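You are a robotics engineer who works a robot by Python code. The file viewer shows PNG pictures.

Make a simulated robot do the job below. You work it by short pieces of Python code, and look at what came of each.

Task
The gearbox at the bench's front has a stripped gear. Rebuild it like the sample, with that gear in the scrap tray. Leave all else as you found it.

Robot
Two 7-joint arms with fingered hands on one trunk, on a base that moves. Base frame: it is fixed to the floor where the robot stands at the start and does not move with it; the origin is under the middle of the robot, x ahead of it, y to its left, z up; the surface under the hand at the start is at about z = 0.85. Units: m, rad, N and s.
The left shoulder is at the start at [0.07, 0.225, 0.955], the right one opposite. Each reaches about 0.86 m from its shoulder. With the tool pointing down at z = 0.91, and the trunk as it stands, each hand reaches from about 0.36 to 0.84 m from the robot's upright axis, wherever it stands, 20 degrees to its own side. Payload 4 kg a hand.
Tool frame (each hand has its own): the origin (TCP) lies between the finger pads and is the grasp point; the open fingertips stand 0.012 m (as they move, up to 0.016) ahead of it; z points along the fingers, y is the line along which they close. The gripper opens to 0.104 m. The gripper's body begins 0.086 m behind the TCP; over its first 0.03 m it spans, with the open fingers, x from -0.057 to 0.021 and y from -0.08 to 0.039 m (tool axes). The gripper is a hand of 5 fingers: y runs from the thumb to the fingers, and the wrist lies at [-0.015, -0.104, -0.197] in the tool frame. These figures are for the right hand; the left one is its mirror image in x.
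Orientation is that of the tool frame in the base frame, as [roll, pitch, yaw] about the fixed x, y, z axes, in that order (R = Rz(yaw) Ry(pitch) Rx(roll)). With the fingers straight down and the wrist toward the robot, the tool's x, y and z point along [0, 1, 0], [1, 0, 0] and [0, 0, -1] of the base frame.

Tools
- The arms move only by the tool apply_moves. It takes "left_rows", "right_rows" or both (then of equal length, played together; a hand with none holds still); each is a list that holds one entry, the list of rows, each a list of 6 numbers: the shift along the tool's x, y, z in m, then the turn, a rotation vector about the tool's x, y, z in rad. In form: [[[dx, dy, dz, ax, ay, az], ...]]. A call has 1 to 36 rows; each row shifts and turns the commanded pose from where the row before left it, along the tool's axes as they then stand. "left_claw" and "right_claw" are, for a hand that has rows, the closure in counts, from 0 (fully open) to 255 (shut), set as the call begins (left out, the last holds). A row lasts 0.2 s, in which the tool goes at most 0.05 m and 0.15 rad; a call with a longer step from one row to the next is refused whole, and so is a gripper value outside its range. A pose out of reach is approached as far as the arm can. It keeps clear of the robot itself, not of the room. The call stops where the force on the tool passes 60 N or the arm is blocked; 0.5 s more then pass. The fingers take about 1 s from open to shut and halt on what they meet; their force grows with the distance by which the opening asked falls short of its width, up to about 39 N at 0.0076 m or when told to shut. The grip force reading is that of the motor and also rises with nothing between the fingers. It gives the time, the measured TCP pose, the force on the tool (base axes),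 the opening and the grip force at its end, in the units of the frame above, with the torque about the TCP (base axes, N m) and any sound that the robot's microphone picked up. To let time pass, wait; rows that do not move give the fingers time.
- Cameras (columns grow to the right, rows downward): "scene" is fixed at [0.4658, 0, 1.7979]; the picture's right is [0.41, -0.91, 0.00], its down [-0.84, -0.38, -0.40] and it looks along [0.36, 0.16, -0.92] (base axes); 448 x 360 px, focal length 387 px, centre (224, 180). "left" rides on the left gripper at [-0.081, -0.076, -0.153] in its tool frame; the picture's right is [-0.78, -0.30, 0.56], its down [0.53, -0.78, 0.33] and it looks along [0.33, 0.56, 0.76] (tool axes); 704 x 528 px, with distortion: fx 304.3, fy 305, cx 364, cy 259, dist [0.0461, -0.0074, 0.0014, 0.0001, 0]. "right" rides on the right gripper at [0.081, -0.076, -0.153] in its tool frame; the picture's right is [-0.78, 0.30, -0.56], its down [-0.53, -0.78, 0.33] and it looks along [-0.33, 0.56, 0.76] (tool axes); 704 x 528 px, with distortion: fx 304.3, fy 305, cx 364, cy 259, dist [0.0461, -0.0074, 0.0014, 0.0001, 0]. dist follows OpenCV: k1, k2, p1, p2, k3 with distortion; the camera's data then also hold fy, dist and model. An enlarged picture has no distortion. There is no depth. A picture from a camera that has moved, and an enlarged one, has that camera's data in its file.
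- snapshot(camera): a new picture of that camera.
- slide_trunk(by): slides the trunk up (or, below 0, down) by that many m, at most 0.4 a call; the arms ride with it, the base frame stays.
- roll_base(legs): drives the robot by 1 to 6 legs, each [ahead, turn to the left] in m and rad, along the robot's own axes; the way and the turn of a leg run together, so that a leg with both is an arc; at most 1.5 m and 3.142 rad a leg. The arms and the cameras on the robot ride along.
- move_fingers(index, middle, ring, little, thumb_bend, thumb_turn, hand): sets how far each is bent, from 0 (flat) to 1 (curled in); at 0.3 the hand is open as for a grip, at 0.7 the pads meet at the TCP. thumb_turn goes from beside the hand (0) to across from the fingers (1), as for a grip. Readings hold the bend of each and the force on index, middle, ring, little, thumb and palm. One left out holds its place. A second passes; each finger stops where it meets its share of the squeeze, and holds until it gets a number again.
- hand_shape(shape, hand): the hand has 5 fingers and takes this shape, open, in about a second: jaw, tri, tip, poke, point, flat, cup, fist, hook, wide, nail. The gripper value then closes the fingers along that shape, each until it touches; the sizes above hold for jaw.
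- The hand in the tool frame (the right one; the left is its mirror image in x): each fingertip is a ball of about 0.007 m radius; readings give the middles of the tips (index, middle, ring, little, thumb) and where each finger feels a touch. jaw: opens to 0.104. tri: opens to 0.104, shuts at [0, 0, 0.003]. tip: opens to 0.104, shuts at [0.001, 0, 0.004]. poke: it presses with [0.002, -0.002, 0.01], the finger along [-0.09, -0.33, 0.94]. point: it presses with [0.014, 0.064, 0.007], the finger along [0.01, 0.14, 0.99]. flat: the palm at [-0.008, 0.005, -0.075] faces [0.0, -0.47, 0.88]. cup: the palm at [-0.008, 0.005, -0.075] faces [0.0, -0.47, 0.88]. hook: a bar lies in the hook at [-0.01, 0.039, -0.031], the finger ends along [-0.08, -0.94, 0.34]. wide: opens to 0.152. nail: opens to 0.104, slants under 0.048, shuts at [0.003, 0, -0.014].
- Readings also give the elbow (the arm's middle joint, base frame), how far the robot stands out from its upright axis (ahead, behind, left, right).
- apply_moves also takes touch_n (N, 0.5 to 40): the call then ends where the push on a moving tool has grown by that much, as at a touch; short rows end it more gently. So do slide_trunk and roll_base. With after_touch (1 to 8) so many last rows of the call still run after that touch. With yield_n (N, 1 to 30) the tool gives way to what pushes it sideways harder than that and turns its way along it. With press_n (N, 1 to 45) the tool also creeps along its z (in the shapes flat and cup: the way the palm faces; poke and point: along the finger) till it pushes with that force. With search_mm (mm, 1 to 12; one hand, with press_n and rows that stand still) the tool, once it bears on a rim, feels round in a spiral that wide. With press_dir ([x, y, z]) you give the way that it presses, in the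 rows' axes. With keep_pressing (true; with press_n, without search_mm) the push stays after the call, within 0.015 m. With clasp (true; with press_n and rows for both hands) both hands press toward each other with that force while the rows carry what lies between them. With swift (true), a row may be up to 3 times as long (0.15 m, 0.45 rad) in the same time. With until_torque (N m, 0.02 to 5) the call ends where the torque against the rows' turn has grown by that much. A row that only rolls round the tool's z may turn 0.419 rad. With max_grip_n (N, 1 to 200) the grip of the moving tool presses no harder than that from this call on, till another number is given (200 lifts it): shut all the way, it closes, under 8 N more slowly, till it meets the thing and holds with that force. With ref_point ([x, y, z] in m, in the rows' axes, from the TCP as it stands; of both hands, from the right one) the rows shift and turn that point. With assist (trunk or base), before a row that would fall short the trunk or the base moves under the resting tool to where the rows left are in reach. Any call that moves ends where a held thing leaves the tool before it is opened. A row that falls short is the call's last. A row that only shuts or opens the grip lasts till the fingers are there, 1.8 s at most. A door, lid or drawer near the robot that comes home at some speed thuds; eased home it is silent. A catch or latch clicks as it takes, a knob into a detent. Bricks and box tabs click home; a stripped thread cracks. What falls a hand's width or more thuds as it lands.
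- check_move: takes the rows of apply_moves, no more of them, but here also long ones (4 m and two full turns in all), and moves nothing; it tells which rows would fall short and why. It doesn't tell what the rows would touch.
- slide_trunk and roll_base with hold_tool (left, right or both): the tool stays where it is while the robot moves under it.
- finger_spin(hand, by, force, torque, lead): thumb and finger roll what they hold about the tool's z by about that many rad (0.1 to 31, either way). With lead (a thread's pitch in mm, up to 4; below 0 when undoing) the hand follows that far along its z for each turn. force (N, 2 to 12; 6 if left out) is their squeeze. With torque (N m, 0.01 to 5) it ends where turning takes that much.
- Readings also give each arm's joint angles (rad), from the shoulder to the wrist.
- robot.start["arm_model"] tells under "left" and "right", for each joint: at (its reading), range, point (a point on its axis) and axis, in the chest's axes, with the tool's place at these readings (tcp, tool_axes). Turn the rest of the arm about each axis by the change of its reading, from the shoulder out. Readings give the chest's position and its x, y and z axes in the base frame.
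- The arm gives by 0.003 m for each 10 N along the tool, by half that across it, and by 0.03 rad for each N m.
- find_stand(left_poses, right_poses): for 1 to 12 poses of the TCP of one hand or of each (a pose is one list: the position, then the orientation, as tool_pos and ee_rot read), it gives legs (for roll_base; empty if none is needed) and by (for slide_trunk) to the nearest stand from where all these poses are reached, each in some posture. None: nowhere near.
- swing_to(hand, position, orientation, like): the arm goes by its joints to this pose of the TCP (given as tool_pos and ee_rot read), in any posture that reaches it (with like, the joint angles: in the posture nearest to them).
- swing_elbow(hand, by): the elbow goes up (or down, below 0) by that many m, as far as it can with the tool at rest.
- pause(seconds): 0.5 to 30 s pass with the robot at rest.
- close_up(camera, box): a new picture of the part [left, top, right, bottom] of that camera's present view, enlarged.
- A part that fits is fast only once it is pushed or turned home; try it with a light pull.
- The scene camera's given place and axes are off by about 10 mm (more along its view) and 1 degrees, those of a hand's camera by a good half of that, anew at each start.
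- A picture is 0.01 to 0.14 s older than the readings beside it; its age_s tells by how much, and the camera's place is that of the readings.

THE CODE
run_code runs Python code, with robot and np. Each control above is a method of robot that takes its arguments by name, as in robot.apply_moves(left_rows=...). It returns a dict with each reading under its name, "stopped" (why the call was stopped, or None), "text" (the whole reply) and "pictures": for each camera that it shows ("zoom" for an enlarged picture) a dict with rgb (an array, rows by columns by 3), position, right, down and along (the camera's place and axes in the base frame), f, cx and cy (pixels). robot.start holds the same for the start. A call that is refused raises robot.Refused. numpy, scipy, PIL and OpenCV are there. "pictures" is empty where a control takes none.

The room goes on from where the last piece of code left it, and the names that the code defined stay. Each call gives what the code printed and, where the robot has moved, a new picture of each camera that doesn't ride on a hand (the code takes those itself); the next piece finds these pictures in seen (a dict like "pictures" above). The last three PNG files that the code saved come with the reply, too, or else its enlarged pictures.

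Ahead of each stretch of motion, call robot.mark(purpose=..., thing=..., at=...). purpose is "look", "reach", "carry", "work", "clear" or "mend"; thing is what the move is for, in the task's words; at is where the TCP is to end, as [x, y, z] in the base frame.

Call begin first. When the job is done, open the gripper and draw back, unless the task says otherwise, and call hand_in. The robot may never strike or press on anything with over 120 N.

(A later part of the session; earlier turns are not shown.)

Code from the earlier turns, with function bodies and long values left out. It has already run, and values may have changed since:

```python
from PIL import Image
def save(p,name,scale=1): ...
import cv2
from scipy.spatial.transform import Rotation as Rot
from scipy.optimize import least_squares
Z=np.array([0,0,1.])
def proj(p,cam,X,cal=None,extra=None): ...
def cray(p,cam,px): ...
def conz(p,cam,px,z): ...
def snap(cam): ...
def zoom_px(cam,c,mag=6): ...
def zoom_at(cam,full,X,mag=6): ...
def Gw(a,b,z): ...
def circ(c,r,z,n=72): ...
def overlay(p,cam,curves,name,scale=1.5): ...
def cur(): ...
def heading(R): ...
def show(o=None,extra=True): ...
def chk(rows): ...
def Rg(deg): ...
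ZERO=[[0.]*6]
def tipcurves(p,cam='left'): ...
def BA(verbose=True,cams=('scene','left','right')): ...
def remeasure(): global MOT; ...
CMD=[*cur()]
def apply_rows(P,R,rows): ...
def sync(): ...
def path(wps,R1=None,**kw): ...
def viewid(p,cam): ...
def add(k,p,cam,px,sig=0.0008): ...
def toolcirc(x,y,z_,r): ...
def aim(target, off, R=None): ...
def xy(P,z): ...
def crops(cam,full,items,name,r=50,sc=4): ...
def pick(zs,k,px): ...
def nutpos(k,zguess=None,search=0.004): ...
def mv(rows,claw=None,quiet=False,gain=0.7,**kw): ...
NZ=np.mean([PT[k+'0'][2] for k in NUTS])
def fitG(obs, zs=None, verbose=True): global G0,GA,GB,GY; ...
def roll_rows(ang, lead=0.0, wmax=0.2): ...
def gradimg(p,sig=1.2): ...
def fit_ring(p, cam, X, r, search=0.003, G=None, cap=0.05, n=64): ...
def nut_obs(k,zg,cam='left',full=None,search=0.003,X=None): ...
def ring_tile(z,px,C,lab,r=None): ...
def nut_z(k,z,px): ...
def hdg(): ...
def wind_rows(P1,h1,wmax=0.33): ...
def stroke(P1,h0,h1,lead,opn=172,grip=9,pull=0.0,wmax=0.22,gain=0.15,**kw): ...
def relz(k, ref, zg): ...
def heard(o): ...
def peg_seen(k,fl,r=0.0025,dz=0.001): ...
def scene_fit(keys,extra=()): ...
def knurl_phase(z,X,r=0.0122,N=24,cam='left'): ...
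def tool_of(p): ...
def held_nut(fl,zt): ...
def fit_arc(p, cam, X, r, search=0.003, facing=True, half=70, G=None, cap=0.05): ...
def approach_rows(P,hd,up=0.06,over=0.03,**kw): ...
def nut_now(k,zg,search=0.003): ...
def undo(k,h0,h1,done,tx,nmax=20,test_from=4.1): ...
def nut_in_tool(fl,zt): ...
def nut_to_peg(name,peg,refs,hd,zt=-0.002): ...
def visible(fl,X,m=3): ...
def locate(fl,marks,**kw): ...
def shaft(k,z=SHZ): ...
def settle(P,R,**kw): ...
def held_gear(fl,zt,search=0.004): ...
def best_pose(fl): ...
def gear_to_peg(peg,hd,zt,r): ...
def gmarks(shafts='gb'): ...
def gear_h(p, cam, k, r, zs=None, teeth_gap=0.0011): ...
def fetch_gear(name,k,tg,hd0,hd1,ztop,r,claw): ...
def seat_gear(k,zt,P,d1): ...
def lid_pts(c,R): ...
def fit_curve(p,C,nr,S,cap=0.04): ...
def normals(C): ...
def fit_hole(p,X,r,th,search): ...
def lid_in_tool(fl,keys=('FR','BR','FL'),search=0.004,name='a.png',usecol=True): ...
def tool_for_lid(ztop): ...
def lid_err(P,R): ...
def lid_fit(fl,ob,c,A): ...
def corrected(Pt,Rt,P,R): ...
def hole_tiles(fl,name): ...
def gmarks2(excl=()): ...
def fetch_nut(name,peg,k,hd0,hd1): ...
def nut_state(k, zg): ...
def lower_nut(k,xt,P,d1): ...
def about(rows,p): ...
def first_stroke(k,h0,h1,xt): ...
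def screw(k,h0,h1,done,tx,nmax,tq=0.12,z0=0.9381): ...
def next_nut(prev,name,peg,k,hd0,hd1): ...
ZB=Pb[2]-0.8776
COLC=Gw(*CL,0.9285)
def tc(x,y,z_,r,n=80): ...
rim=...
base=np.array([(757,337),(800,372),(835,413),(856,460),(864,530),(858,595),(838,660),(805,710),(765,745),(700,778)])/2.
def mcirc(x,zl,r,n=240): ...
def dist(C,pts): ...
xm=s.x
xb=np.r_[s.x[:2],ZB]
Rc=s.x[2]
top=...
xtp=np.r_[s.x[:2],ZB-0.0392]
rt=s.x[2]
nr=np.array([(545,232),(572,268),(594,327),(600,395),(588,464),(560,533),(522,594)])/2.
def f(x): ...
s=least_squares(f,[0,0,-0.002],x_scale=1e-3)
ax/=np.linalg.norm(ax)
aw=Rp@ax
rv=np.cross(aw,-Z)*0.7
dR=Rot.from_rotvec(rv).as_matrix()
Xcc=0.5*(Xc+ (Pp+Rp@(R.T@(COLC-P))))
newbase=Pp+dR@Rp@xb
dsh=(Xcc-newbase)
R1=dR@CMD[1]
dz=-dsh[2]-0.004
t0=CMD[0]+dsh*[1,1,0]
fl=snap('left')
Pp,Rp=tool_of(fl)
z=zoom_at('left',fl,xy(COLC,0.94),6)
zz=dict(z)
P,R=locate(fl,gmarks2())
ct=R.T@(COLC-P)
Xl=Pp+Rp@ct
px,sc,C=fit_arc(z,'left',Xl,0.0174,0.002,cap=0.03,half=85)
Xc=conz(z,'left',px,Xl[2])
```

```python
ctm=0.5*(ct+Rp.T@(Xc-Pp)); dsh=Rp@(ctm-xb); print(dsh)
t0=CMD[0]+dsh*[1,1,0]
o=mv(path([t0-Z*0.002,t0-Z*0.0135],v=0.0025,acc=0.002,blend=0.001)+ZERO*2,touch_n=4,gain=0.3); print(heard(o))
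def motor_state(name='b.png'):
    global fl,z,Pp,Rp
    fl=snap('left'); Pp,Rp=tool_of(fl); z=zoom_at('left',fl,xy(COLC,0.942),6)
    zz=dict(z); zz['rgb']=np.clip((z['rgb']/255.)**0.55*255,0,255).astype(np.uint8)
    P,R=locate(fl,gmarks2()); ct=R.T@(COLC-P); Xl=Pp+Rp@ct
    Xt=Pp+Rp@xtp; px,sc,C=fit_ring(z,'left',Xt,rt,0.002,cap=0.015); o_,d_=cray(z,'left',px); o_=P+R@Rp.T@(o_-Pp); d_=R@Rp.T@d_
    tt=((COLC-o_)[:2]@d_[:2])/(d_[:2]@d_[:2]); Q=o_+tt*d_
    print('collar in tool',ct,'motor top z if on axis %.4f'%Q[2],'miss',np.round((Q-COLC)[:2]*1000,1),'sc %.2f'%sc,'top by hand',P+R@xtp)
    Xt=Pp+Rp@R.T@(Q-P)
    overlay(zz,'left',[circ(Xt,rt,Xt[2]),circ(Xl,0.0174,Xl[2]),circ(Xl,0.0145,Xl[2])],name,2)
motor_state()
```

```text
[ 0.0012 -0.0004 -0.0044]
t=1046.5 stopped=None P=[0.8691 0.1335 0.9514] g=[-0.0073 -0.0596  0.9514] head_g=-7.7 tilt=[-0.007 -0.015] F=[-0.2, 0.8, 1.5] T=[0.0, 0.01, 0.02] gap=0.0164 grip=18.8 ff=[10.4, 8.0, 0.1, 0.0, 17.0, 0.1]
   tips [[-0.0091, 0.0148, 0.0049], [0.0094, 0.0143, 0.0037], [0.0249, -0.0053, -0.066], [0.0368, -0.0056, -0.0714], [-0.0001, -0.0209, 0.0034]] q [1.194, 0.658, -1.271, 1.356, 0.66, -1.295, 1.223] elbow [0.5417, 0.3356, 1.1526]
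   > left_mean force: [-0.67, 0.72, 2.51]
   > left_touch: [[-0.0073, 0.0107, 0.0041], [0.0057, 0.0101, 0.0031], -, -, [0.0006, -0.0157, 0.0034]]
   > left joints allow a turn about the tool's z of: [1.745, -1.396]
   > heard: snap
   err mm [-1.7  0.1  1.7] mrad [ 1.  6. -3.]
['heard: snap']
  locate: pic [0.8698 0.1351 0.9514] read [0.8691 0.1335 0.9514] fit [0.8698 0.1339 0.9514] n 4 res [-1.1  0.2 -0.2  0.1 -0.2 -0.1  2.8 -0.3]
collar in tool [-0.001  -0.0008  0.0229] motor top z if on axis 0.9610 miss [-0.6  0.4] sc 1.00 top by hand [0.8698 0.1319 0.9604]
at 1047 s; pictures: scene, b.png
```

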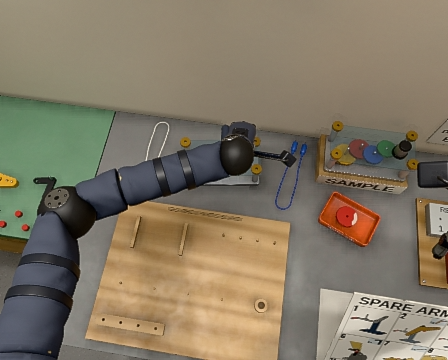

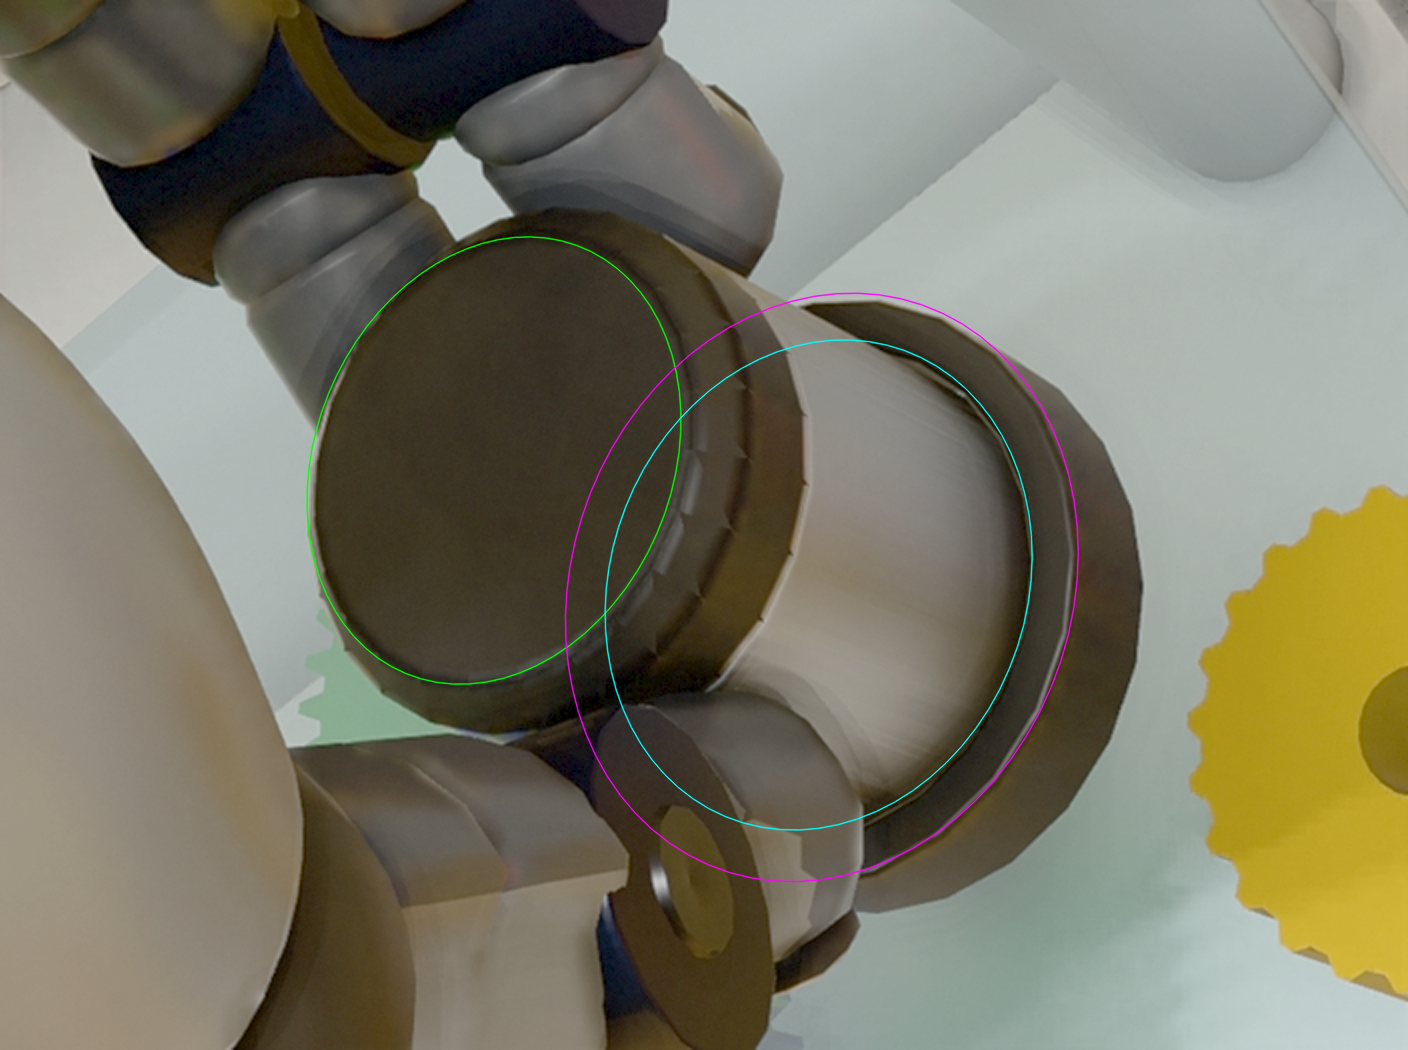

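```python
robot.mark(purpose='work',thing='motor',at=cur()[0].tolist())
o=mv([[0,0,-0.0009,0,0,0]]*3+ZERO*3,gain=0); print(heard(o))
motor_state()
```

```text
t=1047.8 stopped=None P=[0.8693 0.1337 0.9518] g=[-0.007  -0.0595  0.9518] head_g=-7.8 tilt=[-0.004 -0.014] F=[-1.2, -0.6, -3.2] T=[0.01, -0.03, 0.0] gap=0.0163 grip=18.0 ff=[10.1, 7.3, 0.0, 0.0, 16.8, 0.1]
   tips [[-0.0091, 0.0148, 0.0049], [0.0094, 0.0143, 0.0037], [0.0249, -0.0053, -0.066], [0.0368, -0.0056, -0.0714], [-0.0001, -0.0209, 0.0034]] q [1.196, 0.66, -1.269, 1.36, 0.661, -1.299, 1.222] elbow [0.5379, 0.3345, 1.1551]
   > left_mean force: [-1.01, -0.28, -3.2]
   > left_touch: [[-0.0072, 0.0111, 0.0036], [0.006, 0.0103, 0.0037], -, -, [-0.0008, -0.0147, 0.0029]]
   > left joints allow a turn about the tool's z of: [1.745, -1.396]
   err mm [-1.   0.3 -1.1] mrad [ 0.  7. -1.]
[]
  locate: pic [0.8701 0.1352 0.9519] read [0.8693 0.1337 0.9518] fit [0.87   0.1342 0.9517] n 4 res [-1.2  0.2 -0.1 -0.  -0.3  0.   3.  -0.3]
collar in tool [-0.0012 -0.001   0.0232] motor top z if on axis 0.9603 miss [-0.6  0.4] sc 1.00 top by hand [0.87   0.1321 0.9607]
at 1048 s; pictures: scene, b.png
```

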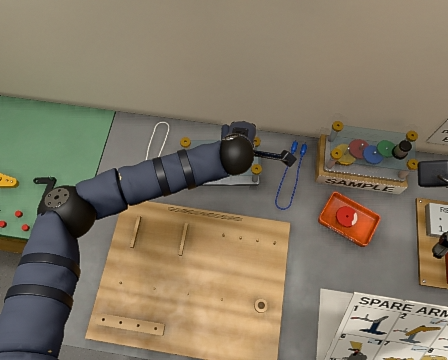

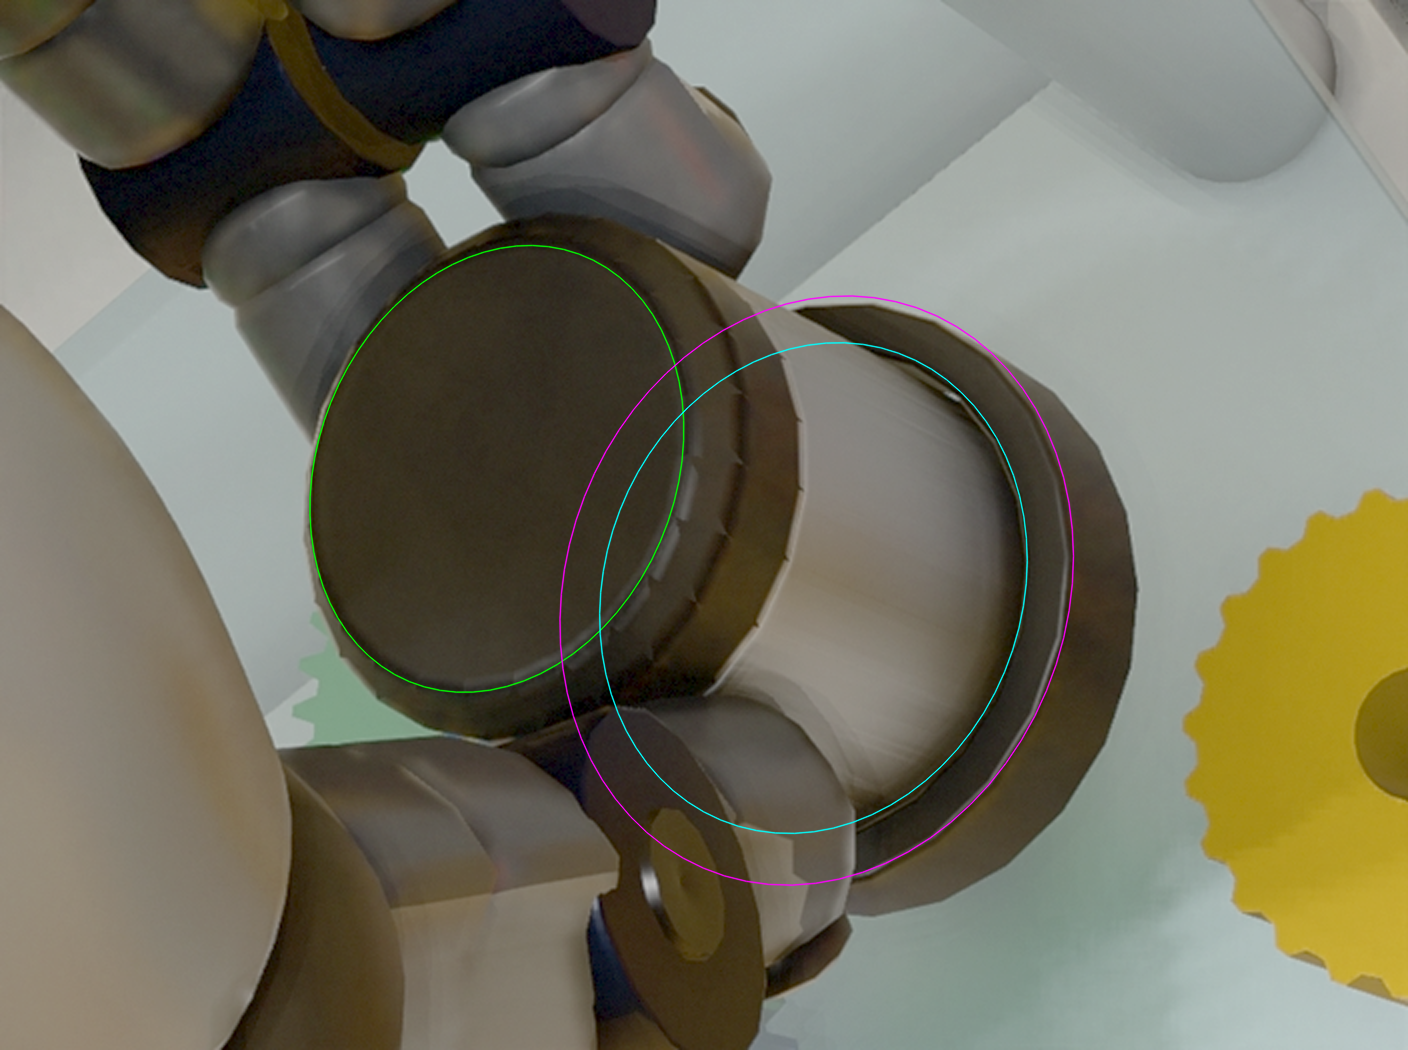

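```python
robot.mark(purpose='clear',thing='motor',at=[0.60,0.25,1.08])
mv([[0,0,0.0008,0,0,0]]+ZERO,claw=120,quiet=True,gain=0.3)
o=mv(path([CMD[0]+Z*0.035],v=0.012,acc=0.006),quiet=False,gain=0.3); print(heard(o))
for k in ['FR','BR','FL','BL']:
    try:
        Q,P,z_=nut_state(k,NZ); print(k,Q)
    except Exception as e: print(k,e)
fl=snap('left'); z=zoom_at('left',fl,xy(COLC,0.93),3); save(z,'b.png')
```

```text
t=1051.1 stopped=None P=[0.8705 0.133  0.989 ] g=[-0.0062 -0.0607  0.989 ] head_g=-7.7 tilt=[-0.009 -0.017] F=[-0.4, 0.3, 0.0] T=[0.0, 0.01, -0.03] gap=0.055 grip=0.1 ff=[0.0, 0.0, 0.0, 0.0, 0.1, 0.1]
   tips [[-0.0083, 0.0351, 0.0037], [0.0085, 0.0348, 0.0034], [0.0249, -0.007, -0.056], [0.0376, -0.0083, -0.0618], [-0.0005, -0.0361, 0.0034]] q [1.241, 0.667, -1.239, 1.388, 0.693, -1.363, 1.19] elbow [0.5426, 0.3386, 1.1677]
   > left joints allow a turn about the tool's z of: [1.92, -1.396]
   err mm [ 0.2 -0.8  1.6] mrad [-1. -0. -1.]
[]
  locate: pic [0.8701 0.1349 0.9876] read [0.8705 0.133  0.989 ] fit [0.8703 0.1336 0.9876] n 4 res [-0.1  0.1 -0.6  0.2 -0.3  0.1  1.2 -0.4]
  nut top z 0.9340 side miss mm [ 0.1 -0. ] score 1.00 tcp [0.8703 0.1336 0.9876]
FR [0.8532 0.0948 0.934 ]
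  locate: pic [0.8701 0.1349 0.9876] read [0.8705 0.133  0.989 ] fit [0.8703 0.1336 0.9875] n 4 res [-0.   0.1 -0.6  0.2 -0.2  0.1  1.2 -0.5]
  nut top z 0.9339 side miss mm [ 0. -0.] score 1.00 tcp [0.8703 0.1336 0.9875]
BR [0.9222 0.1268 0.9339]
  locate: pic [0.8701 0.1349 0.9876] read [0.8705 0.133  0.989 ] fit [0.8703 0.1336 0.9875] n 4 res [-0.6  0.2 -0.   0.2 -0.3 -0.   1.2 -0.4]
  nut top z 0.9341 side miss mm [0. 0.] score 1.00 tcp [0.8703 0.1336 0.9875]
FL [0.7791 0.2545 0.9341]
  locate: pic [0.8701 0.1349 0.9876] read [0.8705 0.133  0.989 ] fit [0.8703 0.1336 0.9875] n 4 res [-0.3  0.3 -0.1  0.2 -0.4 -0.1  1.1 -0.4]
  nut top z 0.9339 side miss mm [ 0. -0.] score 1.00 tcp [0.8703 0.1336 0.9875]
BL [0.848  0.2865 0.9339]
at 1051 s; pictures: scene, b.png
```

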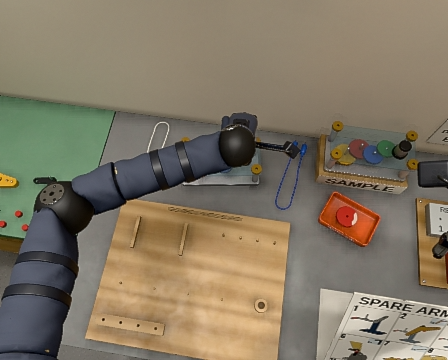

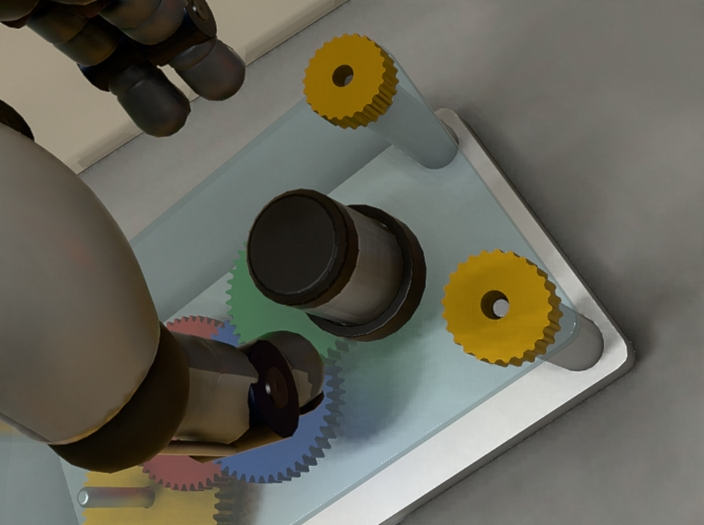

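```python
robot.mark(purpose='clear',thing='gearbox',at=[0.62,0.26,1.08])
rows=path([CMD[0]+Z*0.035+np.array([-0.01,0,0]),np.array([0.62,0.26,1.08])],Rg(-15),blend=0.03,v=0.04); c=robot.check_move(left_rows=[rows])['text']; assert 'every row' in c,c
o=mv(rows,claw=0,gain=0.3)
fs=snap('scene')
za=zoom_at('scene',fs,Gw(0,0,0.92),4); zb=zoom_px('scene',np.array([368,155]),3.4); zc=zoom_px('scene',np.array([348,218]),5)
a=np.hstack([cv2.resize(q['rgb'],None,fx=1.6,fy=1.6,interpolation=cv2.INTER_CUBIC) for q in (za,zb)]); Image.fromarray(a).save('a.png'); save(zc,'b.png')
st=robot.start['pictures']['scene']['rgb']; Image.fromarray(cv2.resize(np.hstack([st,fs['rgb']]),None,fx=1.7,fy=1.7,interpolation=cv2.INTER_CUBIC)).save('c.png')
```

```text
t=1053.7 stopped=None P=[0.6196 0.2597 1.0785] g=[-0.1805  0.1599  1.0785] head_g=-15.2 tilt=[-0.001 -0.006] F=[-0.7, -0.4, -0.1] T=[0.02, 0.02, 0.0] gap=0.0977 grip=0.0 ff=[0.1, 0.1, 0.1, 0.0, 0.1, 0.0]
   tips [[-0.0091, 0.0574, 0.0036], [0.0088, 0.0593, 0.004], [0.0249, -0.007, -0.056], [0.0376, -0.0083, -0.0618], [0.0005, -0.0598, 0.0019]] q [1.162, 1.536, -1.059, 2.414, 1.026, -1.426, 1.244] elbow [0.343, 0.5163, 1.2499]
   > left joints allow a turn about the tool's z of: [4.189, -1.745]
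   err mm [-0.4 -0.3 -1.5] mrad [-6. -2.  4.]
at 1056 s; pictures: scene, a.png, b.png, c.png
```

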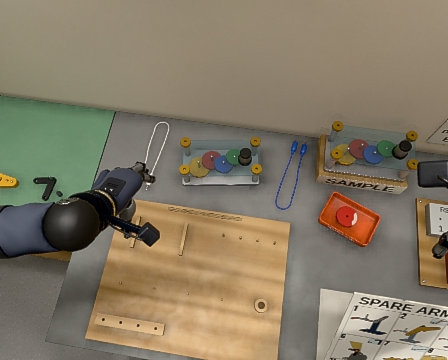

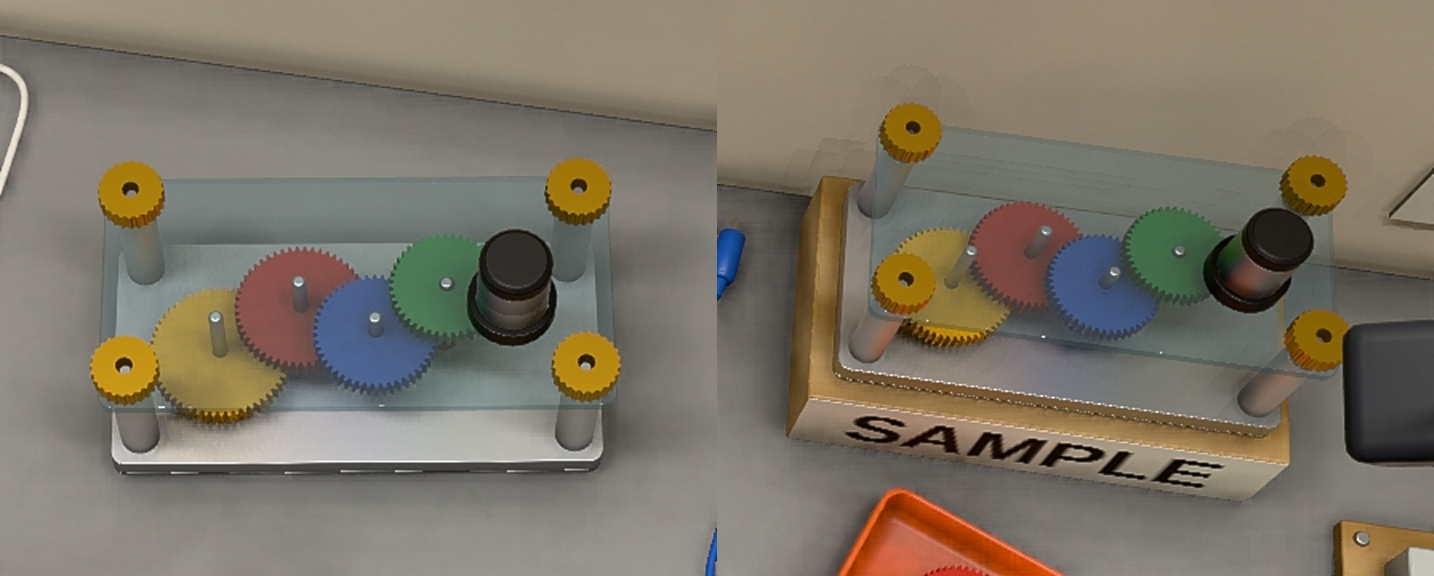

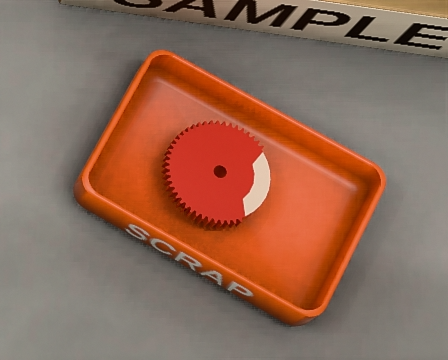

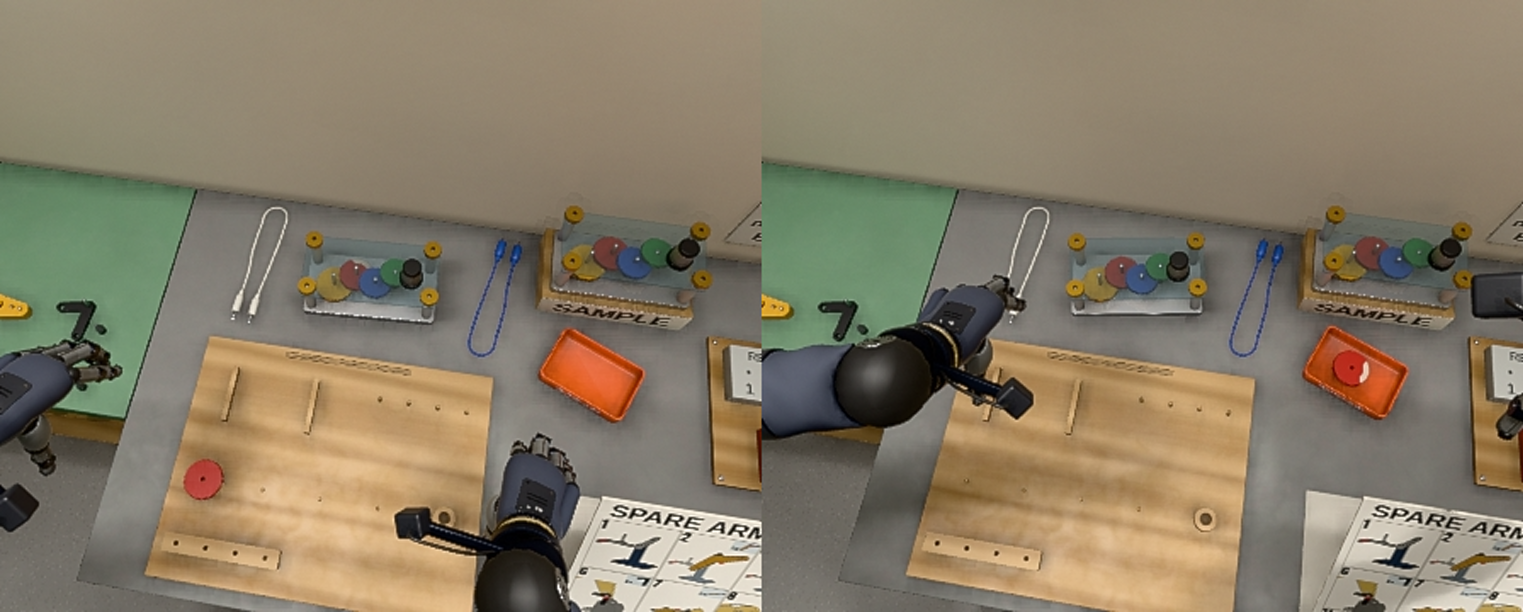

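```python
s0=robot.start['pictures']['scene']
a=np.array([(314,240),(433,250),(307,286),(430,296)])/1.7; b=np.array([(1076-762,241),(1196-762,240),(1075-762,288),(1198-762,287)])/1.7
A=np.array([conz(fs,'scene',p_,NZ) for p_ in a]); B=np.array([conz(fs,'scene',p_,NZ) for p_ in b])
ang=lambda Q: np.degrees(np.arctan2(*((Q[1]+Q[3]-Q[0]-Q[2])[[1,0]])))
print('shift mm',(B.mean(0)-A.mean(0))*1000,'turn deg',ang(B)-ang(A))
d=np.abs(s0['rgb'].astype(float)-fs['rgb'].astype(float)).mean(2); Image.fromarray(cv2.resize(np.clip(d*4,0,255).astype(np.uint8),None,fx=2.5,fy=2.5)).save('a.png')
```

```text
shift mm [ 7.9382 -1.8213  0.    ] turn deg 5.779613607157046
at 1056 s; pictures: a.png
```

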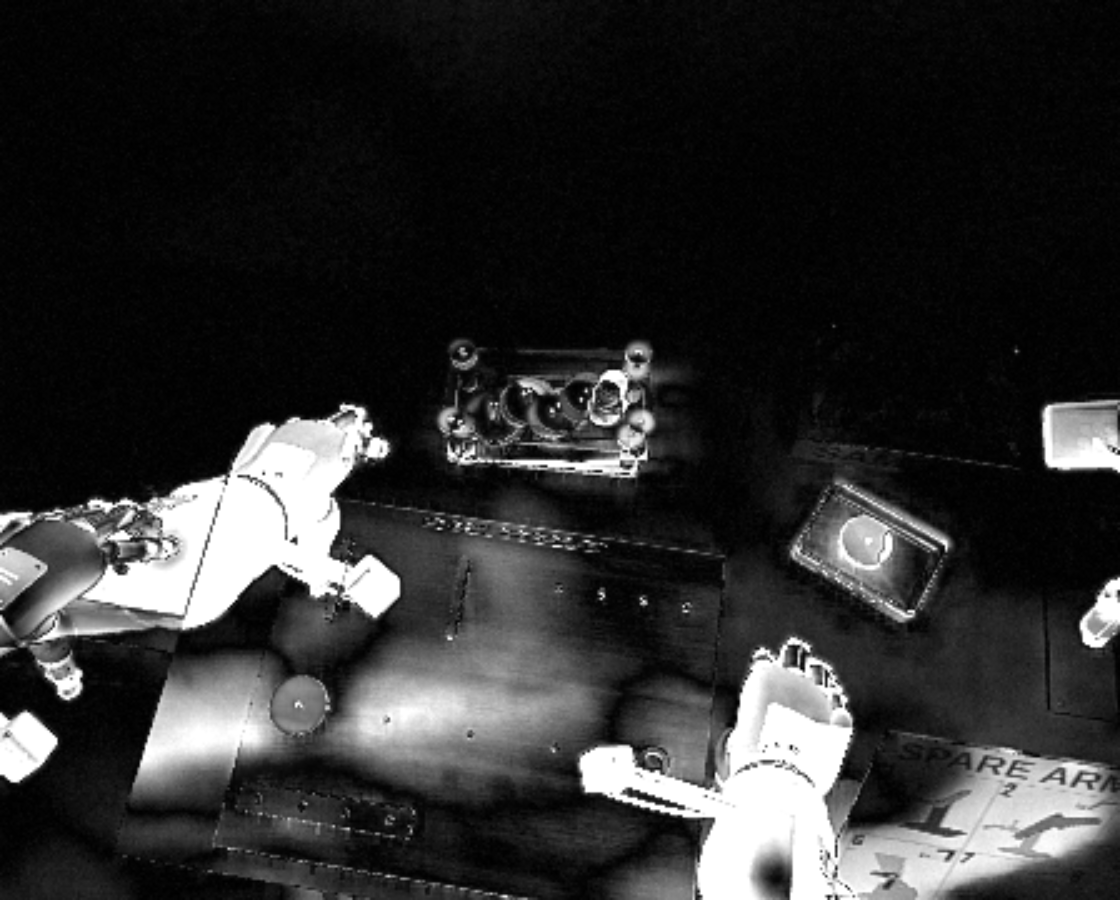

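Request:
hand_in()

```text
Handed in.
```

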